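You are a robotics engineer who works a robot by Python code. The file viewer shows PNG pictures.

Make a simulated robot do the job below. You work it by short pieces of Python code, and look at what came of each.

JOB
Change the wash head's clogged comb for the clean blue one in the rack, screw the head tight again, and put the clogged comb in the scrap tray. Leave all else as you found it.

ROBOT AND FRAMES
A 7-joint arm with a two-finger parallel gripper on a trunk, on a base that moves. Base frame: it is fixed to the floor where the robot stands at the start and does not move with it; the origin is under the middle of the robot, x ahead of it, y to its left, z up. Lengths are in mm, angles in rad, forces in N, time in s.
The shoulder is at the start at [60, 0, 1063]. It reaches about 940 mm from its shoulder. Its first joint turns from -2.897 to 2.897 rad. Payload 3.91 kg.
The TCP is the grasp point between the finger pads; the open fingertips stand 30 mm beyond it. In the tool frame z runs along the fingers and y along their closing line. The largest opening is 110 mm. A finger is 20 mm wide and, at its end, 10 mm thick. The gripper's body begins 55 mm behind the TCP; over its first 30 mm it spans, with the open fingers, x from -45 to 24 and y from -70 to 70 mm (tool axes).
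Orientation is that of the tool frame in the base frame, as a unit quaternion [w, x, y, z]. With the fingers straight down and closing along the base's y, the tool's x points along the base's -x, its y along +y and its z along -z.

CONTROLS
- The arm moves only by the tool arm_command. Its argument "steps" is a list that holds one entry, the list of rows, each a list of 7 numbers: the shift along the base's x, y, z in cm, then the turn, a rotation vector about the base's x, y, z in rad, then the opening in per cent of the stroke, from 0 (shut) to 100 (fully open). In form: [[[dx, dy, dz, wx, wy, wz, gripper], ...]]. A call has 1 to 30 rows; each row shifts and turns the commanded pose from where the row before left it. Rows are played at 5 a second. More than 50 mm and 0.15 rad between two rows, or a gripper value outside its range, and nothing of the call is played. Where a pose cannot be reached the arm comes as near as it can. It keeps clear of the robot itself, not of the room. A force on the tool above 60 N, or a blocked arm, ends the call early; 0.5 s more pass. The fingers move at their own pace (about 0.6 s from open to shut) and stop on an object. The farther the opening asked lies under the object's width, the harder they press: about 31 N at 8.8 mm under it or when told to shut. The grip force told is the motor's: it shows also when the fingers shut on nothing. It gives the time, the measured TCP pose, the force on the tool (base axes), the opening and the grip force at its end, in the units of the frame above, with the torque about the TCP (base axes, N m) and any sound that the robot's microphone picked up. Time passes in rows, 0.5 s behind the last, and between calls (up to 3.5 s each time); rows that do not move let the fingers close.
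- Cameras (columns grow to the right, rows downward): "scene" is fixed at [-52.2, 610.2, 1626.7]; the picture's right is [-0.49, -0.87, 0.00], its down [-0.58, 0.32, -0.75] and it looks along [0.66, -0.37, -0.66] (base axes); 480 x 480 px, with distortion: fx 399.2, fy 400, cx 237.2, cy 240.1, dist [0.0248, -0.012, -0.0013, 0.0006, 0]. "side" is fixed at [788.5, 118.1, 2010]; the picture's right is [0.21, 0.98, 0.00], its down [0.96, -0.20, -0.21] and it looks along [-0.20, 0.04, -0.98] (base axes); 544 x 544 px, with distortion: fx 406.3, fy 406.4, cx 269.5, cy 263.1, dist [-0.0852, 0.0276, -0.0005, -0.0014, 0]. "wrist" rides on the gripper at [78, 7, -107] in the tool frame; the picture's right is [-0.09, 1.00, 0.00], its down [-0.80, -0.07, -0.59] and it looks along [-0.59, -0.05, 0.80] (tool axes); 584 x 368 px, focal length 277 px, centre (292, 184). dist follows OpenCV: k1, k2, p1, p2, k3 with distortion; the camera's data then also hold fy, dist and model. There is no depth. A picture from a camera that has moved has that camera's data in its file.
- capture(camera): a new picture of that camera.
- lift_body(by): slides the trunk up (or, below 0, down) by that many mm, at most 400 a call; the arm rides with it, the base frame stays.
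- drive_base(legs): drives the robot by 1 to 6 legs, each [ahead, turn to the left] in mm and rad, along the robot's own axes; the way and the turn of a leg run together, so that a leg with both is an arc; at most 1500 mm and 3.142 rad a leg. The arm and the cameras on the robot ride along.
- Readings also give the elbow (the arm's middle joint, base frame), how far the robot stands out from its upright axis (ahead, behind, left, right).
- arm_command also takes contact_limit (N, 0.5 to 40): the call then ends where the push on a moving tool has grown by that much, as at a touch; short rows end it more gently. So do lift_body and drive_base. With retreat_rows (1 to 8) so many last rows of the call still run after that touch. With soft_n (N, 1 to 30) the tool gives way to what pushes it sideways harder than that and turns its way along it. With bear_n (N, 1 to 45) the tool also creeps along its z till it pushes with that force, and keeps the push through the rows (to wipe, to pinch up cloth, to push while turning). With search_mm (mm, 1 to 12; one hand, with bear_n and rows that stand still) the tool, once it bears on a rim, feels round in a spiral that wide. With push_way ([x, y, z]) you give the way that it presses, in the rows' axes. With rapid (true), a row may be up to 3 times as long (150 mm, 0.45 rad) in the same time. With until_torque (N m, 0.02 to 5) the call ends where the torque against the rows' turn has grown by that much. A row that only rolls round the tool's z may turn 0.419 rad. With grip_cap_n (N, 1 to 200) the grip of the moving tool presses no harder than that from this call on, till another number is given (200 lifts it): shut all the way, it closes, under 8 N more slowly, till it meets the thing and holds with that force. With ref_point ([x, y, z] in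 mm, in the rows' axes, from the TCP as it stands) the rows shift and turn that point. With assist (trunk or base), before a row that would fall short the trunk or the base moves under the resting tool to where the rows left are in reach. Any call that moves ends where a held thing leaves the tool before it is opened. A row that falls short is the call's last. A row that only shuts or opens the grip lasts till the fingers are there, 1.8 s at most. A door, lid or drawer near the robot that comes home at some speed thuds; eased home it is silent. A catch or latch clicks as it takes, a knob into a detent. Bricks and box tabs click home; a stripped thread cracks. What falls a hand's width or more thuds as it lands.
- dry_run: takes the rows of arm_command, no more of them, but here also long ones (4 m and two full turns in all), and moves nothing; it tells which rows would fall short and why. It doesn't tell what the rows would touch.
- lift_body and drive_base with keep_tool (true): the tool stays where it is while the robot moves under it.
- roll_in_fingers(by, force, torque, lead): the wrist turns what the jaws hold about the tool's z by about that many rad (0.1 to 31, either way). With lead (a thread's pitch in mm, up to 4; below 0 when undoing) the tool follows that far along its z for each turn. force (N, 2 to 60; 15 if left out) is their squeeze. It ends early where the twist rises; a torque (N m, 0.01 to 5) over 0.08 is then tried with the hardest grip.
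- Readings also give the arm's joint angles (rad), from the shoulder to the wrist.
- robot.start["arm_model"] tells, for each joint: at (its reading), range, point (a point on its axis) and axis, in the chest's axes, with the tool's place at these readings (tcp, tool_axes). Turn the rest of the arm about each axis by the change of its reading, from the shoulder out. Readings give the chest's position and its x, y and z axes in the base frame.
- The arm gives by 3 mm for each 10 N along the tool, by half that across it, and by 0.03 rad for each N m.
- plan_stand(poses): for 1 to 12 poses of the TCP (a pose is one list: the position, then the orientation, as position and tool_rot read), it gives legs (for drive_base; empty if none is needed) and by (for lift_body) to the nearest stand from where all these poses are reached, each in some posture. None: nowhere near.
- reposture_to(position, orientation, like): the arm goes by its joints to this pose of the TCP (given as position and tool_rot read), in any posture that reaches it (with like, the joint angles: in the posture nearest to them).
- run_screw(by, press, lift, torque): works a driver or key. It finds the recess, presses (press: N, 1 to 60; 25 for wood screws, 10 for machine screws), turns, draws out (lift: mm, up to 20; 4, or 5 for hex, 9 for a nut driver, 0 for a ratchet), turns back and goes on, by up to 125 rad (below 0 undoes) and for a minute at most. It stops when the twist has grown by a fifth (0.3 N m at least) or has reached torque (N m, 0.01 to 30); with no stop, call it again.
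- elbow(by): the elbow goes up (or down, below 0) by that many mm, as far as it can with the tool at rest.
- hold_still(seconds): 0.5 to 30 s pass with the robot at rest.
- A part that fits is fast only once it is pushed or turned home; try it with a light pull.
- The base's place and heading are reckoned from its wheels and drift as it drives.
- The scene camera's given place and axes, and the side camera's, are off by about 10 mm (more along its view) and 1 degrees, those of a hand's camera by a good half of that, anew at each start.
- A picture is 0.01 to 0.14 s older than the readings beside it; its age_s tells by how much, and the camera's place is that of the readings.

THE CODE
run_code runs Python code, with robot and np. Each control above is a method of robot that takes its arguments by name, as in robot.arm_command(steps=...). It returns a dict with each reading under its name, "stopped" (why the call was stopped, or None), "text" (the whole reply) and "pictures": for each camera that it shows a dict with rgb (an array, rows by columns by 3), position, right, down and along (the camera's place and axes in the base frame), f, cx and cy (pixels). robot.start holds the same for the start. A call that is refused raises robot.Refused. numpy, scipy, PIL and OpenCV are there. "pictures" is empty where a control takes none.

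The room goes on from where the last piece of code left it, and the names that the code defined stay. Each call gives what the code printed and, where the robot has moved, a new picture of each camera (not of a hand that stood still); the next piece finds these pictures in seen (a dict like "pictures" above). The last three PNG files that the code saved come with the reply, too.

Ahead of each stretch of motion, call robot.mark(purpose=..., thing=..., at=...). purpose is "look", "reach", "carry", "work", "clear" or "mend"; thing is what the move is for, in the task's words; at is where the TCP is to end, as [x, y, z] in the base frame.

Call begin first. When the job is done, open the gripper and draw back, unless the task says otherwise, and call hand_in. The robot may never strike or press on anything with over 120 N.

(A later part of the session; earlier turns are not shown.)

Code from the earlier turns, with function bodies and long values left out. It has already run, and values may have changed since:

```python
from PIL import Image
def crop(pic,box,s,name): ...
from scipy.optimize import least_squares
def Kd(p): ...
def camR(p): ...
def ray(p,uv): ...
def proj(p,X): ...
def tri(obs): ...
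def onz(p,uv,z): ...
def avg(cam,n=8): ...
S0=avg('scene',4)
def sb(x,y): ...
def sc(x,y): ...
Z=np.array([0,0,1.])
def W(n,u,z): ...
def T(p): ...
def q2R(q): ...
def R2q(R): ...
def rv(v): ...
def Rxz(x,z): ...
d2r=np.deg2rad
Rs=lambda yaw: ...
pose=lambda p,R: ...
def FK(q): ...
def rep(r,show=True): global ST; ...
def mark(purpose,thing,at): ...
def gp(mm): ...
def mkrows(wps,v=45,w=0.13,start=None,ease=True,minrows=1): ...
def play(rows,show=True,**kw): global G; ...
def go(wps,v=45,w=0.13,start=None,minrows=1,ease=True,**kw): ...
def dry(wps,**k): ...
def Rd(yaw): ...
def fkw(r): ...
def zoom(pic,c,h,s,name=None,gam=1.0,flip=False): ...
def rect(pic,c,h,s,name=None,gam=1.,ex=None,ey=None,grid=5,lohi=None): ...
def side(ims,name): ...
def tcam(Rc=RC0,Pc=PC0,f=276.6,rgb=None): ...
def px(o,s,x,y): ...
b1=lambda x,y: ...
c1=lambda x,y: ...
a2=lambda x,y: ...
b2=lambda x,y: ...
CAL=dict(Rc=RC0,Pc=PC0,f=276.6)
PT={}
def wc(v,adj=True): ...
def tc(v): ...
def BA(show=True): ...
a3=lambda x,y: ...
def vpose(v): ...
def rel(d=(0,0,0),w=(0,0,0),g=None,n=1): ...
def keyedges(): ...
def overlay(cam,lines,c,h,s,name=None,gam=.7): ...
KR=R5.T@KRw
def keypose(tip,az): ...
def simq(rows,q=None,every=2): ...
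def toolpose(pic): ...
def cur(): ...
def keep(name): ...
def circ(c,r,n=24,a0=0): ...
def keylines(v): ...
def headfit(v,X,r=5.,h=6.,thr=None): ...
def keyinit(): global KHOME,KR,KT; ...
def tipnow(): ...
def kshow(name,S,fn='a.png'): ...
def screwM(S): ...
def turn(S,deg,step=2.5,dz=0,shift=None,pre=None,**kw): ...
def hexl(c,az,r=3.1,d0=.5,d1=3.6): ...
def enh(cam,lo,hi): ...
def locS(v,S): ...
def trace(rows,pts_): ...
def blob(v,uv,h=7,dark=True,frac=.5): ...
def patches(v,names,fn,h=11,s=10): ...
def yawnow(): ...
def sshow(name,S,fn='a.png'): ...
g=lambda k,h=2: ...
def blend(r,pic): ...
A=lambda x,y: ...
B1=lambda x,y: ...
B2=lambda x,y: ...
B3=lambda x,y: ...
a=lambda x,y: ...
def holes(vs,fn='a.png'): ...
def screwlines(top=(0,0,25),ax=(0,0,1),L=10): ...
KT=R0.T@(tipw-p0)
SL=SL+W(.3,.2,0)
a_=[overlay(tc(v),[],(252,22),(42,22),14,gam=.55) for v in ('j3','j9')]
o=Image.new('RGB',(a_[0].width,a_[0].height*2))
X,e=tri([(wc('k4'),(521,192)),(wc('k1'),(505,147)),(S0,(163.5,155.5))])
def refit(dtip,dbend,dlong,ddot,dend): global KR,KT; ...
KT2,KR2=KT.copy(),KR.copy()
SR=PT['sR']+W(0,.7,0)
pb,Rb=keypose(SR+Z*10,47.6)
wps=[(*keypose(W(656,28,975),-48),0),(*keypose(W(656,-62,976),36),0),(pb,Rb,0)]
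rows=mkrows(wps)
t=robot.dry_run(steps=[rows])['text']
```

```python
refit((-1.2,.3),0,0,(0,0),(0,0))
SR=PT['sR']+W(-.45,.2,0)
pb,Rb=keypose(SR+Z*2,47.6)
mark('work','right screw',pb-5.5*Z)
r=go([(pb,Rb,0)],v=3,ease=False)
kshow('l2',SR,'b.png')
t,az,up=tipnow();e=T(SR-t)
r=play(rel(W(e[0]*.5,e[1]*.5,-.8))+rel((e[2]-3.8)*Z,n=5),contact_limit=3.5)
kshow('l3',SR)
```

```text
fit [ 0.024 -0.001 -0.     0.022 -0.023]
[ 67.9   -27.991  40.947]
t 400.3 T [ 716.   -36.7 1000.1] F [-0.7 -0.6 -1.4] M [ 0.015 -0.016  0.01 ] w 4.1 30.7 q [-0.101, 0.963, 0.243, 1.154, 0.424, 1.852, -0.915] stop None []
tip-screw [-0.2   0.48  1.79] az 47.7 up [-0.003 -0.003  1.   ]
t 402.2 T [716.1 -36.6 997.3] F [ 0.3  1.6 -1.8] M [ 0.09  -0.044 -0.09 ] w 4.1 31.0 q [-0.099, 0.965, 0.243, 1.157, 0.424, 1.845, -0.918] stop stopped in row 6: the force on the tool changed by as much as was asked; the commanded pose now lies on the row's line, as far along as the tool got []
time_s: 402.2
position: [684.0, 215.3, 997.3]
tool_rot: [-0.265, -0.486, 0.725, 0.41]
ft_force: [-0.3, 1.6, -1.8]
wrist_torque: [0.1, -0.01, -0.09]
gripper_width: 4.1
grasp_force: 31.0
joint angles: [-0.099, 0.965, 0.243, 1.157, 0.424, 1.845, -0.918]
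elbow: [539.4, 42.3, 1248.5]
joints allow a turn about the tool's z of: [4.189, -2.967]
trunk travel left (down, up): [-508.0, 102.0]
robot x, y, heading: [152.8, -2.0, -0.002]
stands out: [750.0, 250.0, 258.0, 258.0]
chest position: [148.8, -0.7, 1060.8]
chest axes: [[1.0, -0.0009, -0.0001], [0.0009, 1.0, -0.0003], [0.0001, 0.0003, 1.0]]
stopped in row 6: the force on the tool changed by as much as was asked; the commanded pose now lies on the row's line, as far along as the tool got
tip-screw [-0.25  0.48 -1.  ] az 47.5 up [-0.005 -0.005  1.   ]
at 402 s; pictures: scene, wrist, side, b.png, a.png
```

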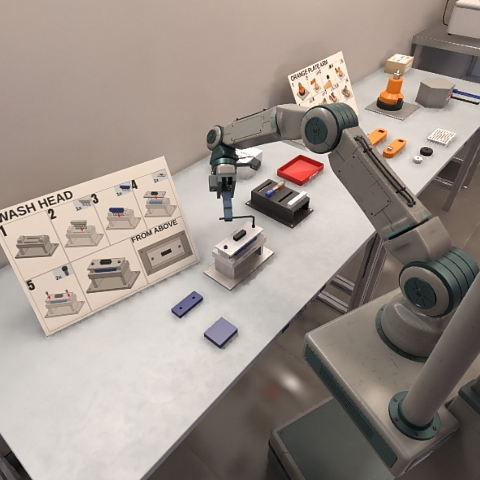

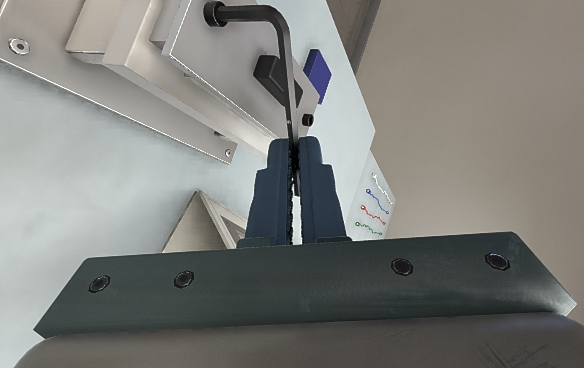

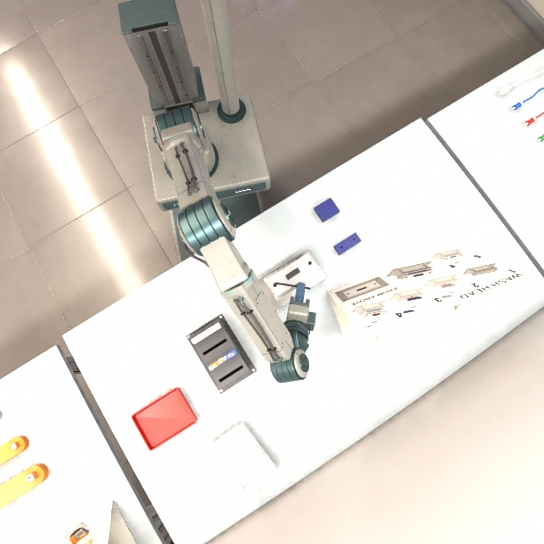

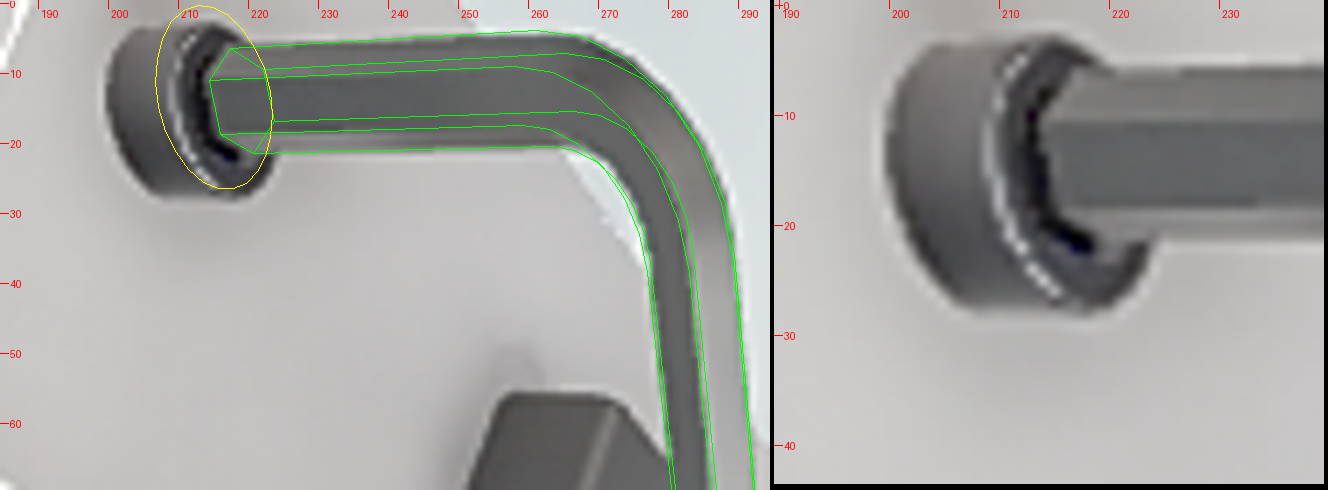

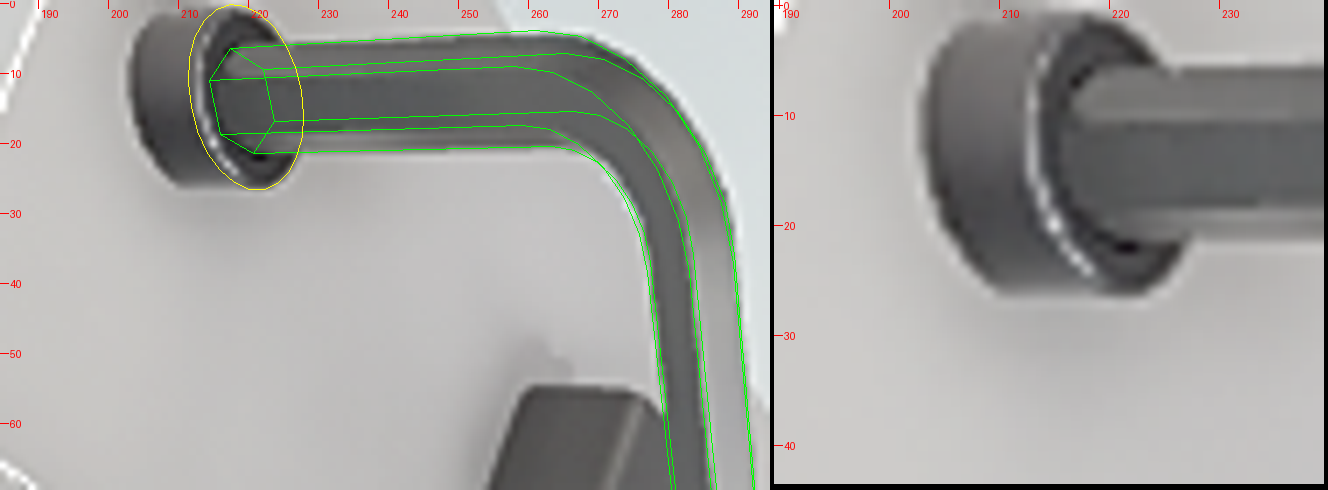

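```python
p,R=cur();t=tipnow()[0]
r=play(rel(W(-.15,.25,0))+rel(-3.6*Z,Z*d2r(-2),n=4),contact_limit=4.5,ref_point=[float(x) for x in t-p])
kshow('l4',SR)
```

```text
t 403.5 T [716.3 -38.6 993.4] F [0.4 1.6 1.8] M [ 0.014  0.123 -0.09 ] w 4.1 30.9 q [-0.094, 0.969, 0.237, 1.161, 0.44, 1.831, -0.897] stop None []
tip-screw [-0.18  0.43 -3.81] az 45.5 up [0.004 0.004 1.   ]
at 403 s; pictures: scene, wrist, side, a.png
```

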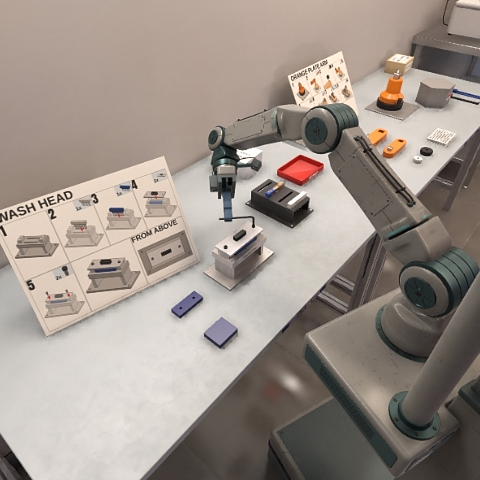

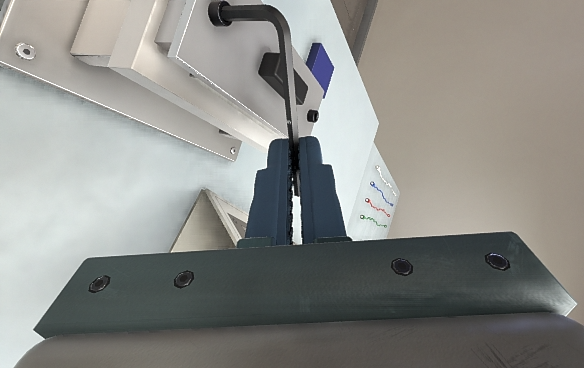

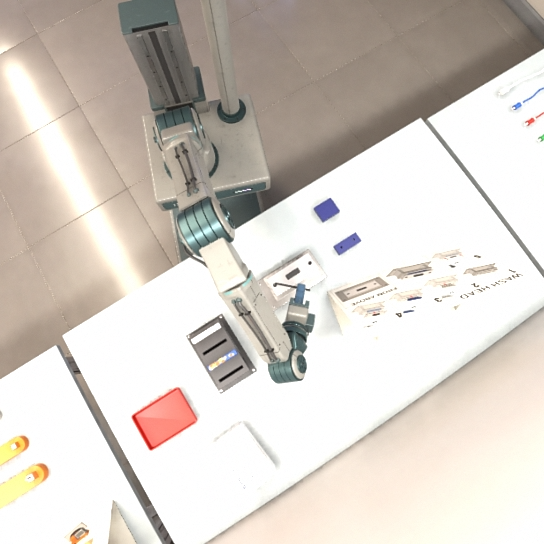

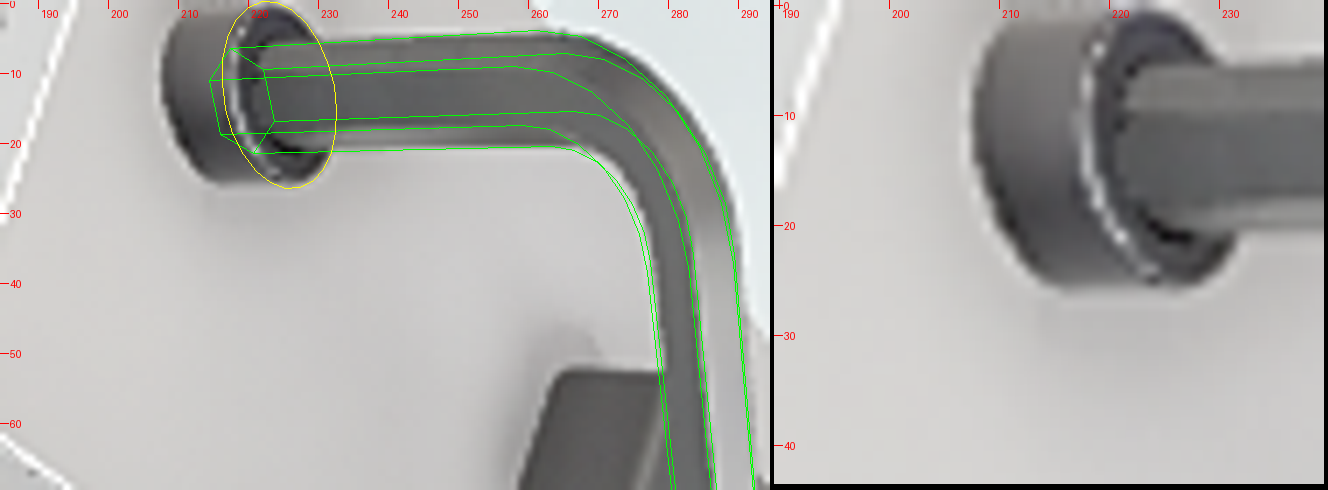

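```python
SR=SR+W(-.1,.3,0)
ims=[]
for i,d in enumerate((-32,-22,-16)):
    r=turn(SR,d,step=3.2)
    keep(f'l5{i}');ims.append(overlay(tc(f'l5{i}'),[KT+e@KR.T for e in keyedges()],(252,105),(55,105),4))
    if abs(screwM(SR)[2])>.85 or r['stopped'] or np.linalg.norm(r['ft_force'])>16: break
side(ims,'a.png')
```

```text
t 405.7 T [725.  -74.7 994.4] F [-2.   4.4  5.1] M [ 0.196 -0.105  0.17 ] w 4.1 30.2 q [0.07, 0.826, 0.204, 1.452, 0.724, 1.496, -0.787] stop None []
  M about screw [ 0.001 -0.547  0.472] tip-screw [ 0.53  1.55 -4.22] az 14.1
t 407.6 T [720.6 -97.5 993.8] F [1.9 7.  5.1] M [ 0.198 -0.33   0.21 ] w 4.3 31.2 q [0.164, 0.698, 0.19, 1.709, 0.948, 1.241, -0.789] stop None []
  M about screw [-0.219 -0.588  0.716] tip-screw [ 1.63  3.76 -4.48] az -7.7
t 409.0 T [ 709.8 -113.9  993.9] F [2.5 9.6 6.6] M [ 0.086 -0.544  0.25 ] w 4.4 31.3 q [0.223, 0.602, 0.192, 1.902, 1.152, 1.061, -0.836] stop None []
  M about screw [-0.587 -0.802  0.883] tip-screw [ 3.05  4.29 -4.64] az -23.5
at 409 s; pictures: scene, wrist, side, a.png
```

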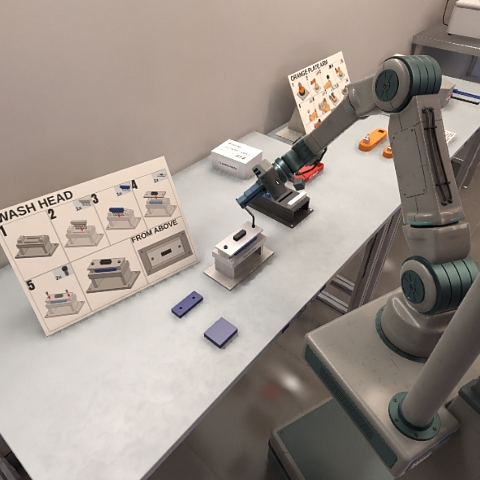

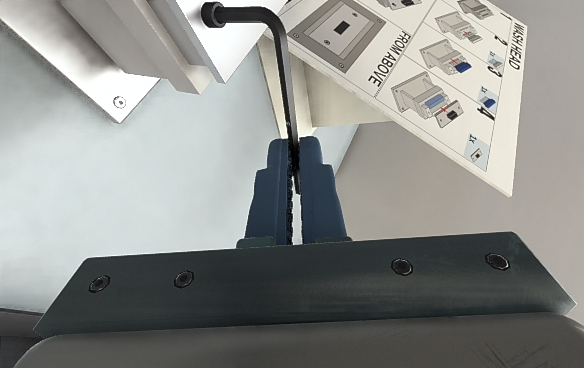

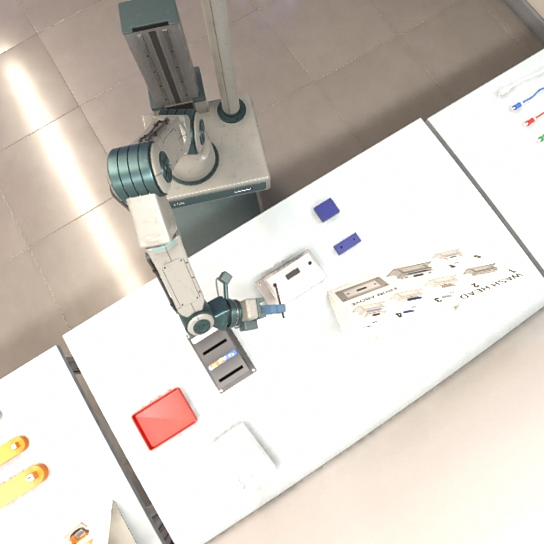

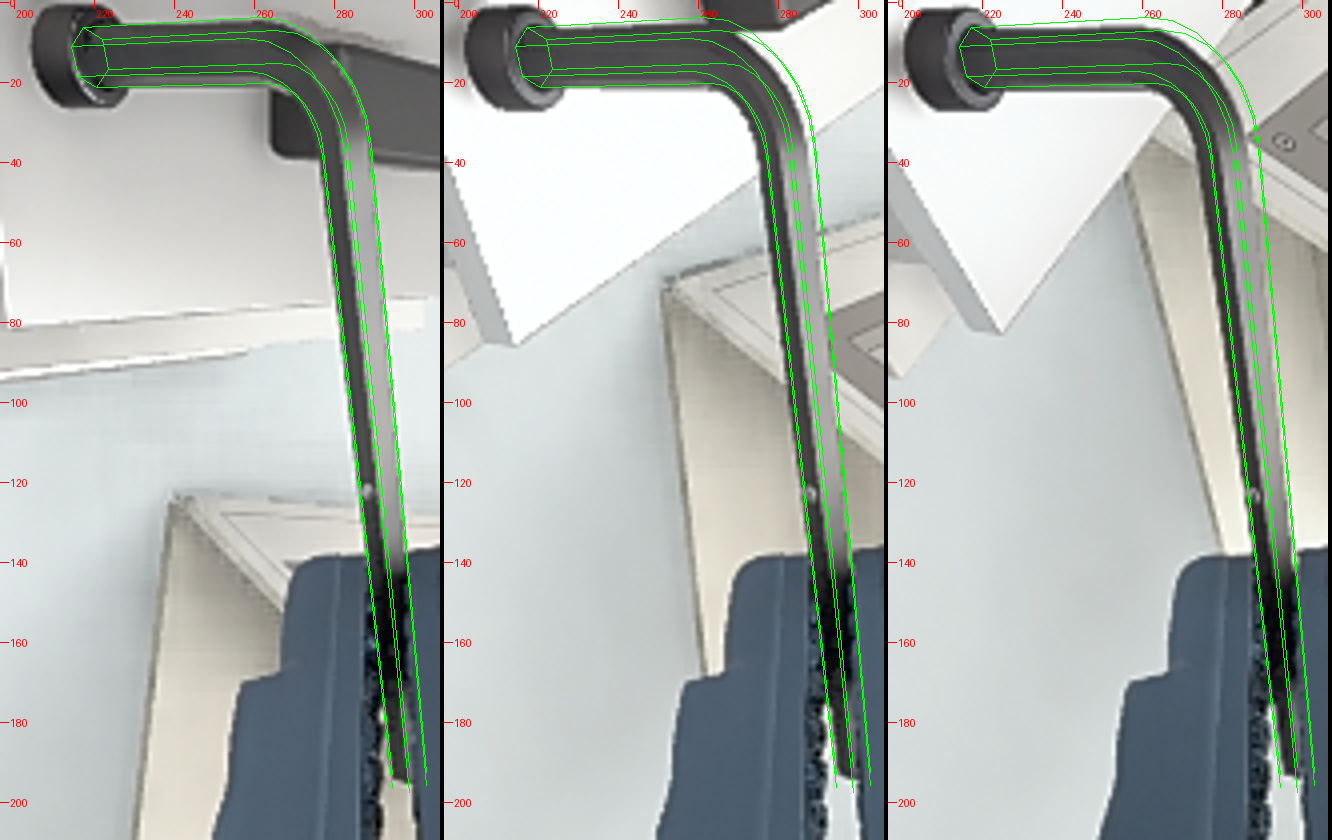

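```python
r=turn(SR,-11,step=2.2,shift=W(-2.4,-3.2,.6))
keep('l6');side([overlay(tc('l6'),[KT+e@KR.T for e in keyedges()],(252,105),(55,105),4),zoom(wc('l6'),(222,20),(26,20),12,gam=.5),zoom(wc('l6'),(292,160),(14,45),9,gam=.5)],'a.png')
```

```text
t 410.2 T [ 699.8 -123.5  994.3] F [ 6.8 13.9  4.1] M [ 0.058 -0.534  0.12 ] w 4.3 31.0 q [0.262, 0.536, 0.199, 2.037, 1.328, 0.951, -0.897] stop None []
  M about screw [-0.734 -0.434  1.091] tip-screw [ 2.9   2.72 -4.34] az -34.6
at 410 s; pictures: scene, wrist, side, a.png
```

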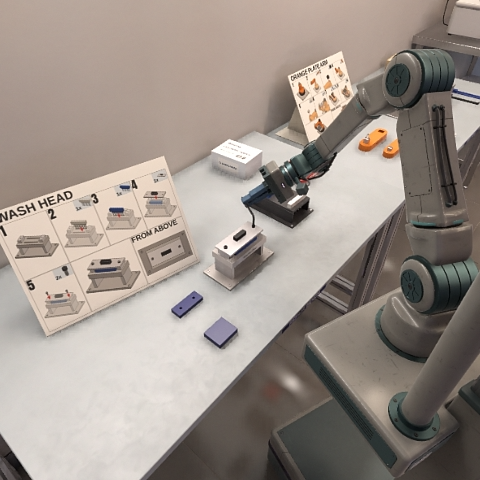

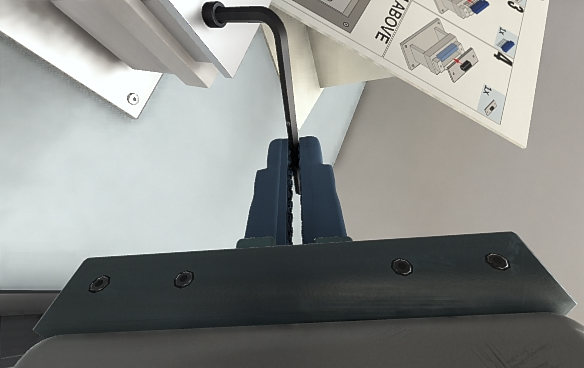

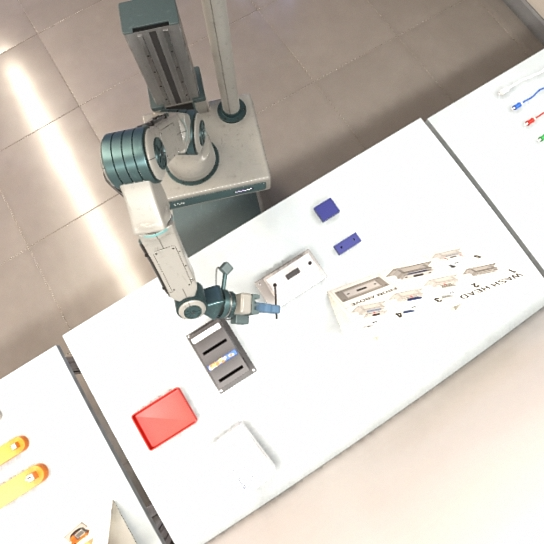

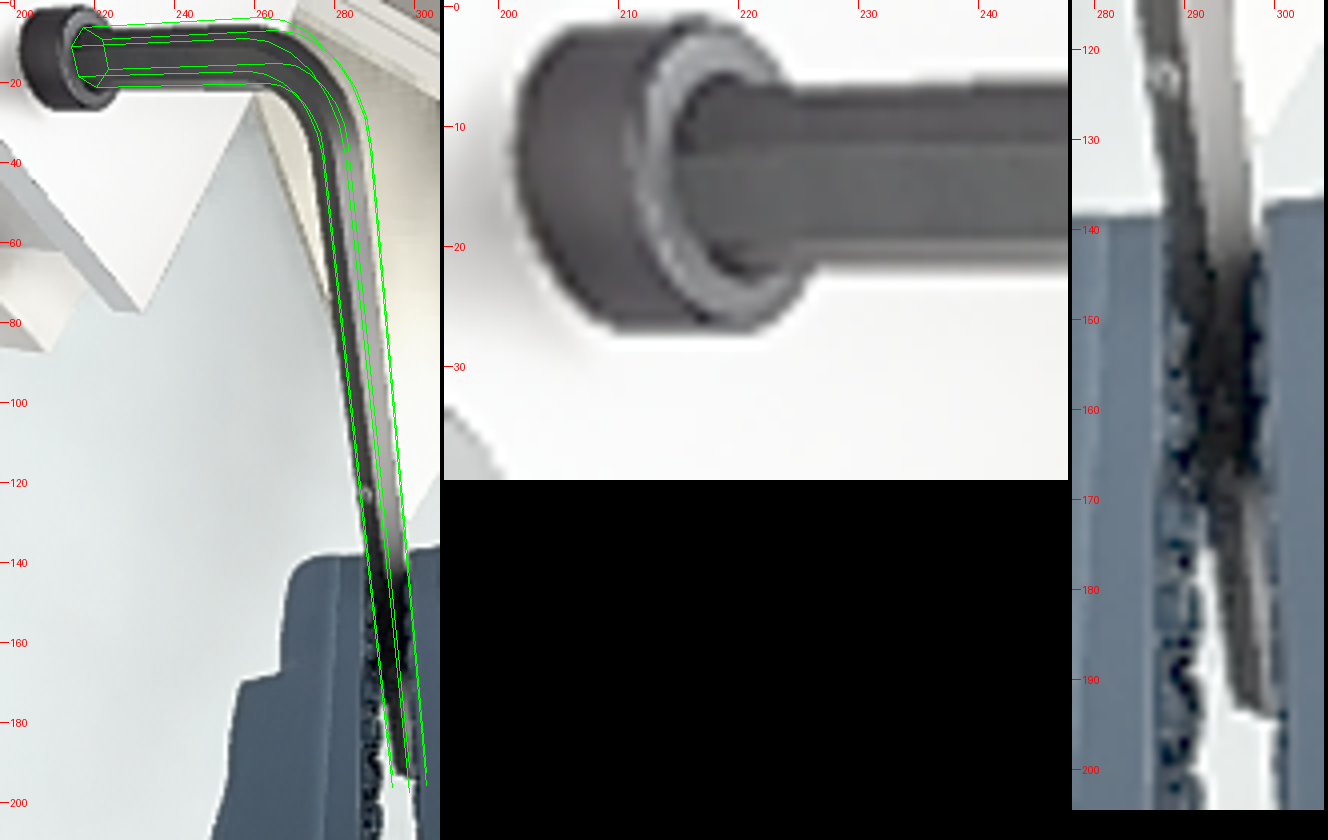

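```python
r=turn(SR,-11,step=2.2,shift=W(-1.4,-1.2,.3))
keep('l7');side([overlay(tc('l7'),[KT+e@KR.T for e in keyedges()],(252,105),(55,105),4),zoom(wc('l7'),(222,20),(26,20),12,gam=.5),zoom(wc('l7'),(292,160),(14,45),9,gam=.5)],'a.png')
print(r['text'])
```

```text
t 411.7 T [ 689.6 -134.2  993.3] F [ 8.6 15.8  0.3] M [ 0.006 -0.386  0.19 ] w 4.3 31.1 q [0.284, 0.471, 0.206, 2.164, 1.534, 0.855, -0.976] stop None []
  M about screw [-0.658 -0.043  1.27 ] tip-screw [ 2.78  0.79 -4.  ] az -45.5
time_s: 411.7
position: [693.1, 114.6, 993.3]
tool_rot: [0.115, 0.19, 0.849, 0.479]
ft_force: [2.6, 17.8, 0.3]
wrist_torque: [0.14, -0.36, 0.19]
gripper_width: 4.3
grasp_force: 31.1
joint angles: [0.284, 0.471, 0.206, 2.164, 1.534, 0.855, -0.976]
elbow: [407.9, -48.3, 1383.2]
joints allow a turn about the tool's z of: [3.84, -1.92]
trunk travel left (down, up): [-508.0, 102.0]
robot x, y, heading: [152.8, -1.9, -0.0]
stands out: [566.0, 250.0, 258.0, 258.0]
chest position: [149.9, 2.5, 1062.3]
chest axes: [[1.0, -0.0005, -0.0002], [0.0005, 1.0, -0.002], [0.0002, 0.002, 1.0]]
at 412 s; pictures: scene, wrist, side, a.png
```

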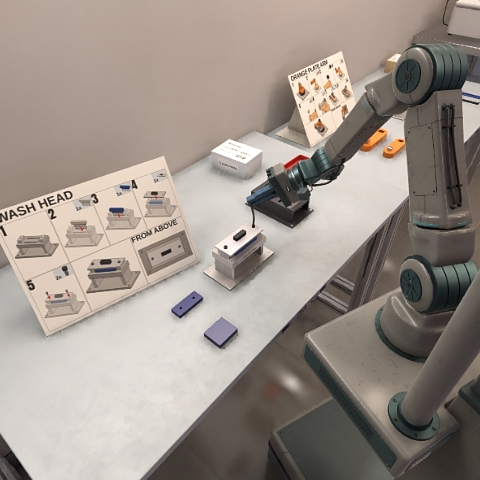

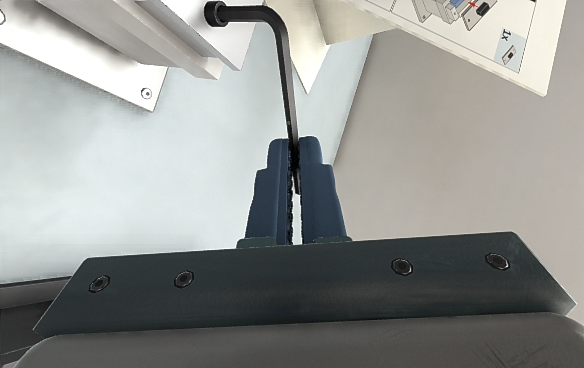

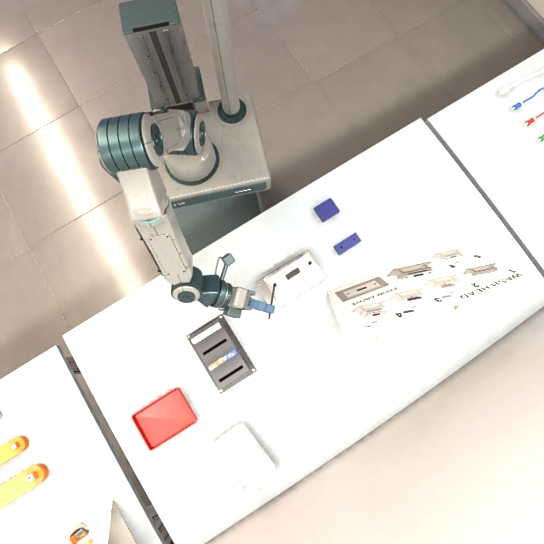

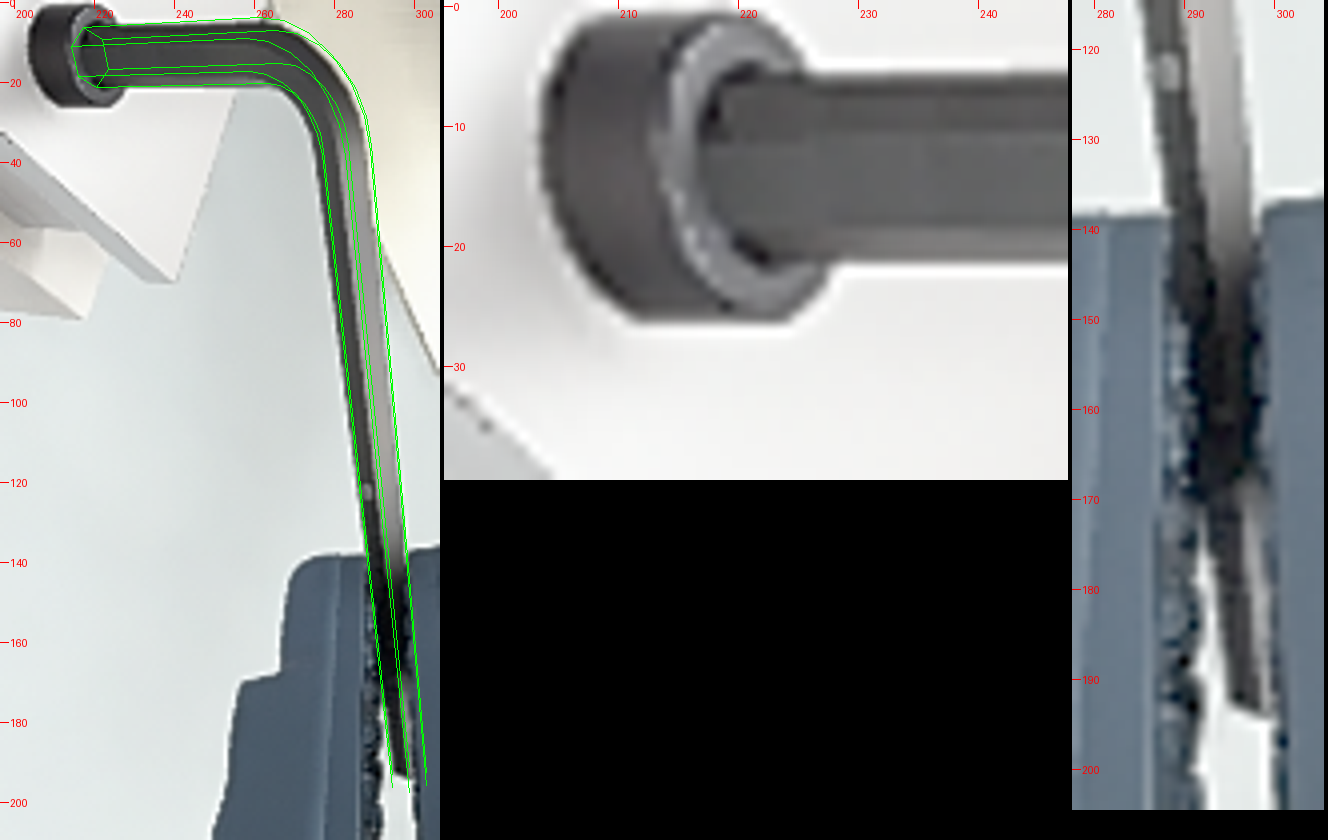

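```python
r=turn(SR,6.5,step=2.2,shift=W(1.8,3.2,0))
F=np.array(r['ft_force'])
if np.linalg.norm(F)<7:
    d=F*.25;d[2]=0
    r=play(rel(d+1.5*Z)+rel(3*Z)+rel(12*Z,n=2),contact_limit=9)
    keep('l8');side([overlay(tc('l8'),[KT+e@KR.T for e in keyedges()],(252,105),(55,105),4),zoom(wc('l8'),(292,160),(14,45),9,gam=.5),zoom(wc('j3'),(292,160),(14,45),9,gam=.5)],'a.png')
    a_=[overlay(tc(v),[],(252,22),(42,22),14,gam=.55) for v in ('j3','l8')]
    o=Image.new('RGB',(a_[0].width,a_[0].height*2));o.paste(a_[0],(0,0));o.paste(a_[1],(0,a_[0].height));o.save('b.png')
```

```text
t 412.8 T [ 693.4 -134.1  993.4] F [-2.6  3.4  1.1] M [0.278 0.174 0.03 ] w 4.0 31.1 q [0.274, 0.508, 0.195, 2.087, 1.389, 0.909, -0.894] stop None []
  M about screw [0.07  0.026 0.003] tip-screw [ 0.01 -1.86 -4.31] az -39.6
t 414.1 T [ 695.1 -133.7 1010.8] F [-0.1  0.   0.4] M [-0.013 -0.006 -0.01 ] w 4.0 32.2 q [0.272, 0.471, 0.194, 2.082, 1.368, 0.918, -0.853] stop None []
at 414 s; pictures: scene, wrist, side, a.png, b.png
```

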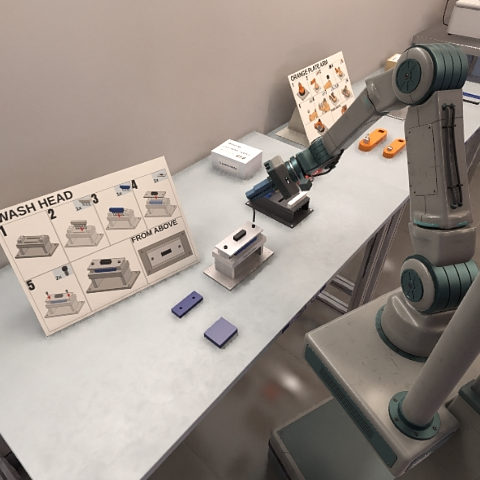

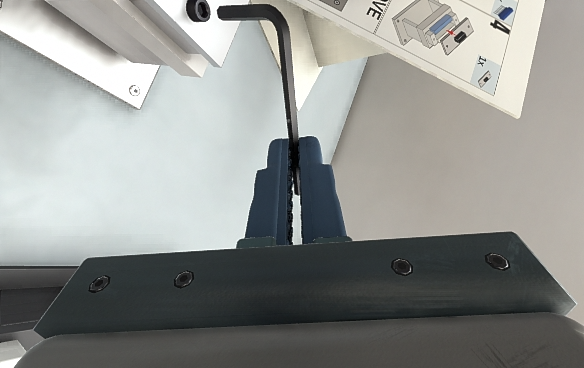

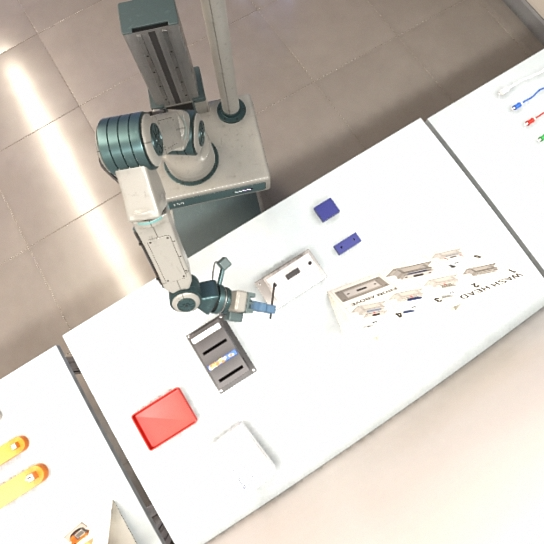

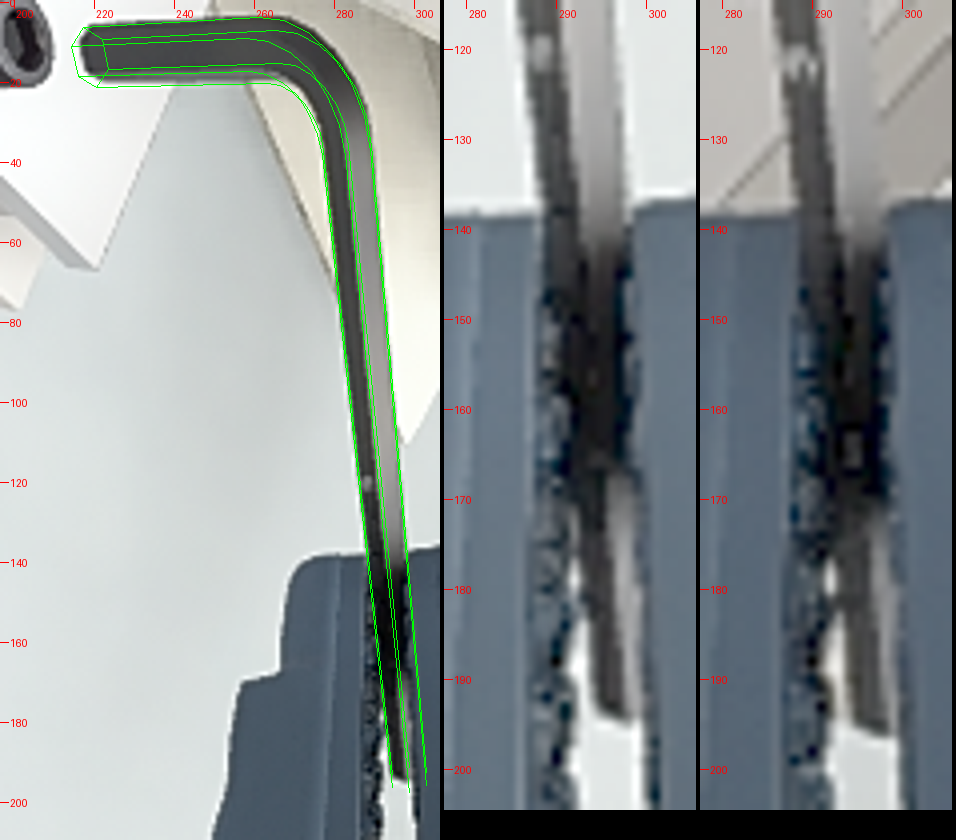

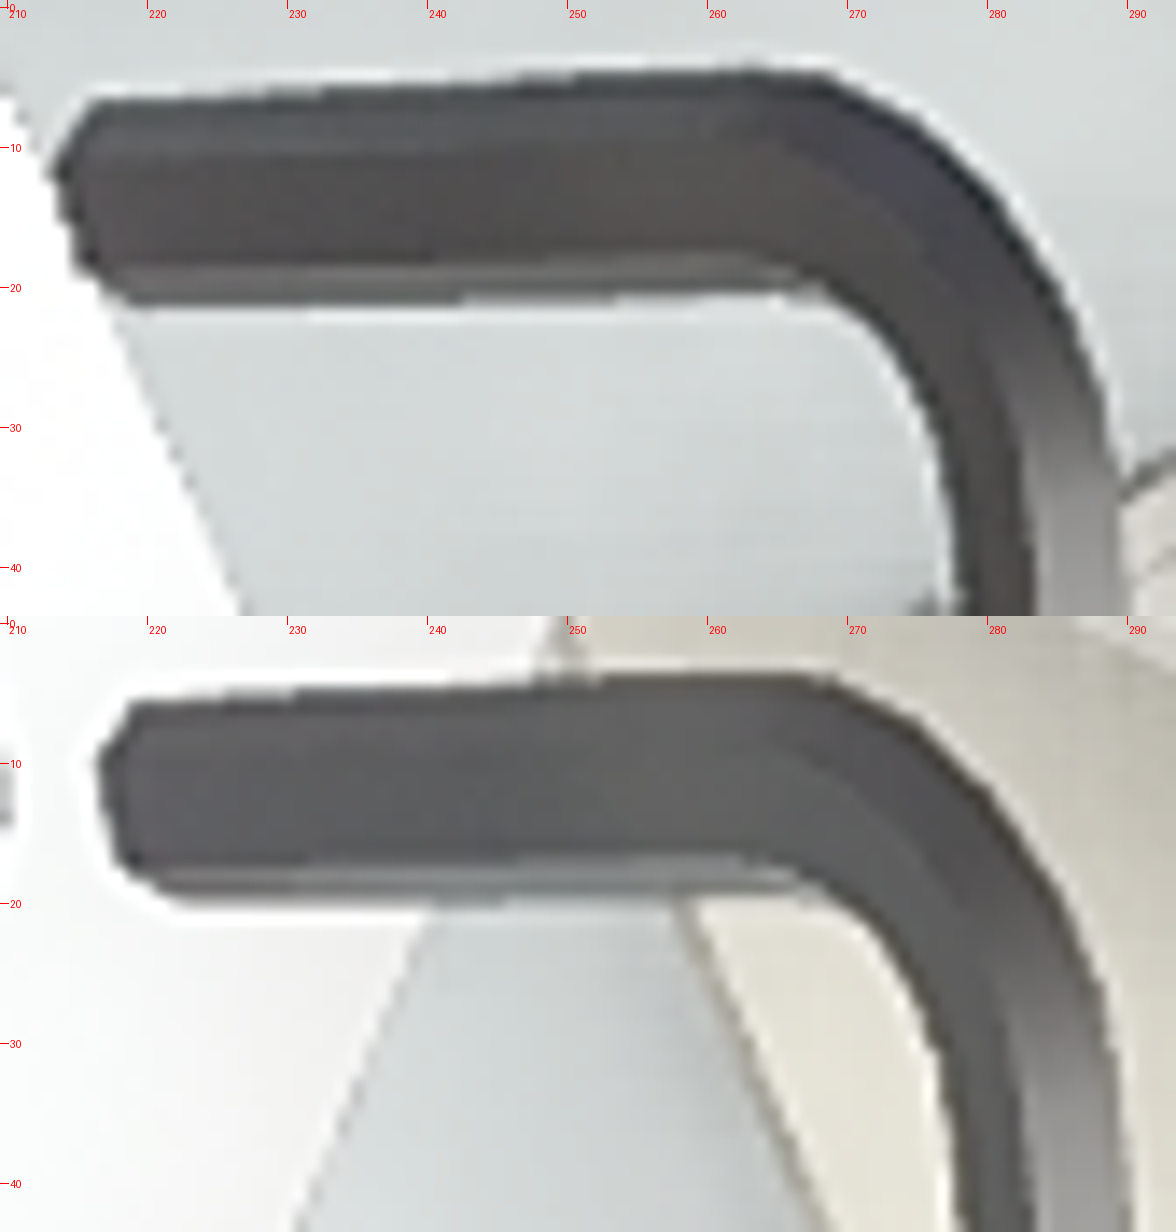

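```python
KT,KR=KT2.copy(),KR2.copy()
refit((3.2,-1.6),-.8,.2,(-.3,-1.8),(.3,-1.6));print('grip point',KT+KR@np.array([68,0,33]))
KT3,KR3=KT.copy(),KR.copy()
# the roll creeps back by about half
g0=KT+KR@np.array([68,0,33]);KT=g0+rv([.02,0,0])@(KT-g0);KR=rv([.02,0,0])@KR
SL=PT['sL']+W(.2,.6,0)
pb,Rb=keypose(SL+Z*9,2)
print('key end',T(pb+Rb@(KT+KR@np.array([93,0,33]))),'body',[T(pb+Rb@np.array(c)).round() for c in [(-45,-70,-55),(-45,70,-55),(-10,15,30)]])
wps=[(*keypose(W(656,-60,976),-35),0),(*keypose(W(656,27,975),-3),0),(pb,Rb,0)]
rows=mkrows(wps,v=30);t=robot.dry_run(steps=[rows])['text'];print(len(rows),t)
mark('carry','hex key to the left screw',pb)
r=play(rows)
kshow('m1',PT['sL'])
side([rect(wc('m1'),PT['sL'],7,24,gam=.6,grid=2,lohi=(0,110)),zoom(wc('m1'),(222,14),14,14,gam=.55),zoom(wc('l8'),(222,14),14,14,gam=.55)],'b.png')
```

```text
fit [-0.054  0.001  0.001  0.173  1.277]
[ 67.978 -27.419  43.61 ]
grip point [-0.071  0.183 25.71 ]
key end [749.459  42.976 994.424] body [array([773., -62., 978.]), array([ 770.,   12., 1096.]), array([ 734.,   54., 1005.])]
7 every row is in reach
t 416.0 T [ 724.1   19.  1007.5] F [0.4 0.2 0. ] M [-0.016 -0.015  0.03 ] w 4.0 31.1 q [-0.01, 0.681, 0.267, 1.693, 0.916, 1.187, -0.689] stop None []
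tip-screw [-0.62 -0.7   8.95] az 1.4 up [-0.     0.004  1.   ]
at 416 s; pictures: scene, wrist, side, a.png, b.png
```

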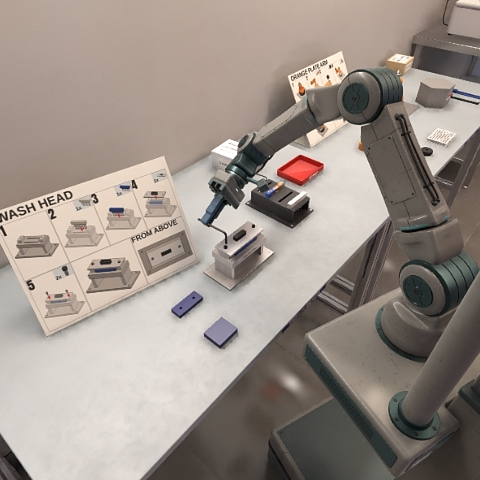

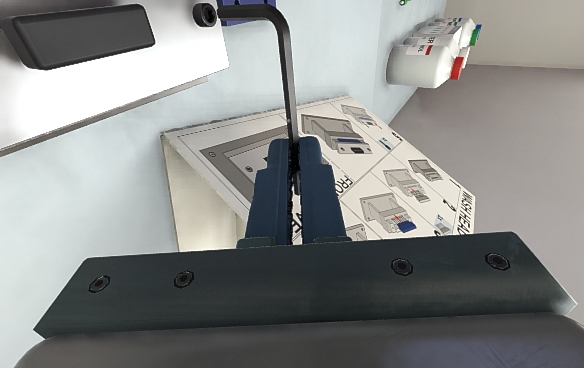

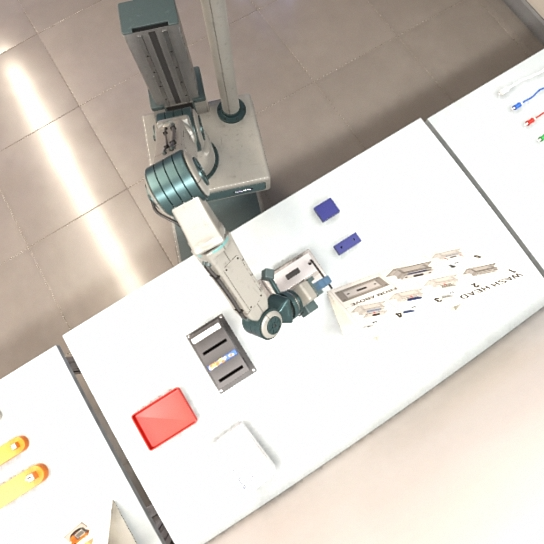

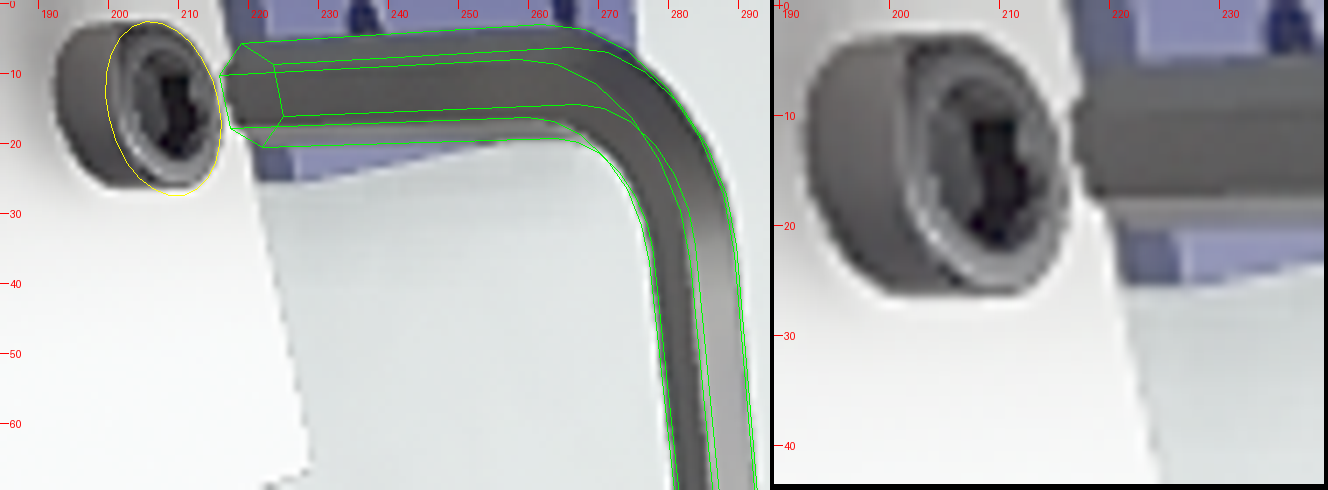

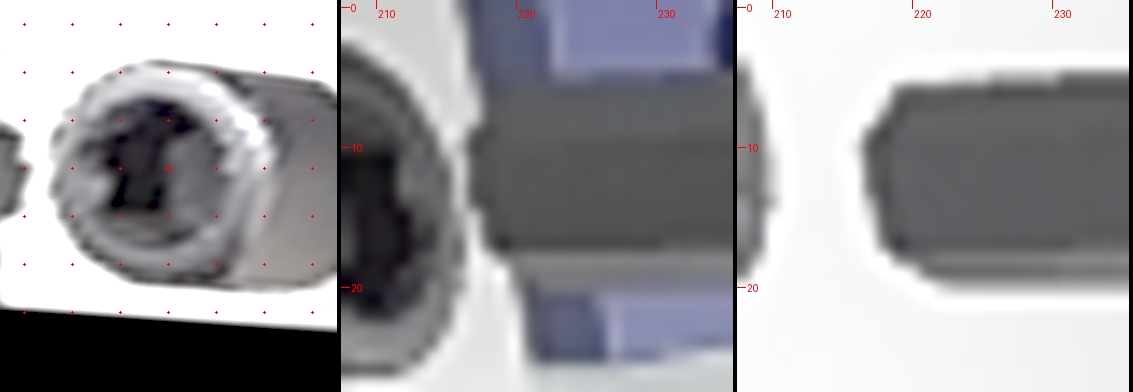

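```python
KT,KR=KT3.copy(),KR3.copy()
SL=PT['sL']+W(-.1,.5,0)
pb,Rb=keypose(SL+Z*2,1)
mark('work','left screw',pb-5.5*Z)
r=go([(pb,Rb,0)],v=3,ease=False)
kshow('m2',SL,'b.png')
t,az,up=tipnow();e=T(SL-t)
r=play(rel(W(e[0]*.5,e[1]*.5,-.8))+rel((e[2]-3.8)*Z,n=5),contact_limit=4.5)
kshow('m3',SL)
```

```text
t 416.9 T [ 724.5   19.9 1003.1] F [0.7 0.2 0.2] M [0.   0.   0.05] w 4.0 31.2 q [-0.016, 0.688, 0.265, 1.695, 0.913, 1.173, -0.695] stop None []
tip-screw [-0.18  0.18  2.95] az 1.5 up [-0.002 -0.007  1.   ]
t 418.6 T [724.6  20.4 993.4] F [1.3 0.5 2.8] M [ 0.09   0.212 -0.03 ] w 4.0 31.1 q [-0.017, 0.702, 0.267, 1.695, 0.913, 1.164, -0.7] stop None []
tip-screw [ 0.02  1.15 -4.71] az 1.4 up [ 0.003 -0.007  1.   ]
at 419 s; pictures: scene, wrist, side, b.png, a.png
```

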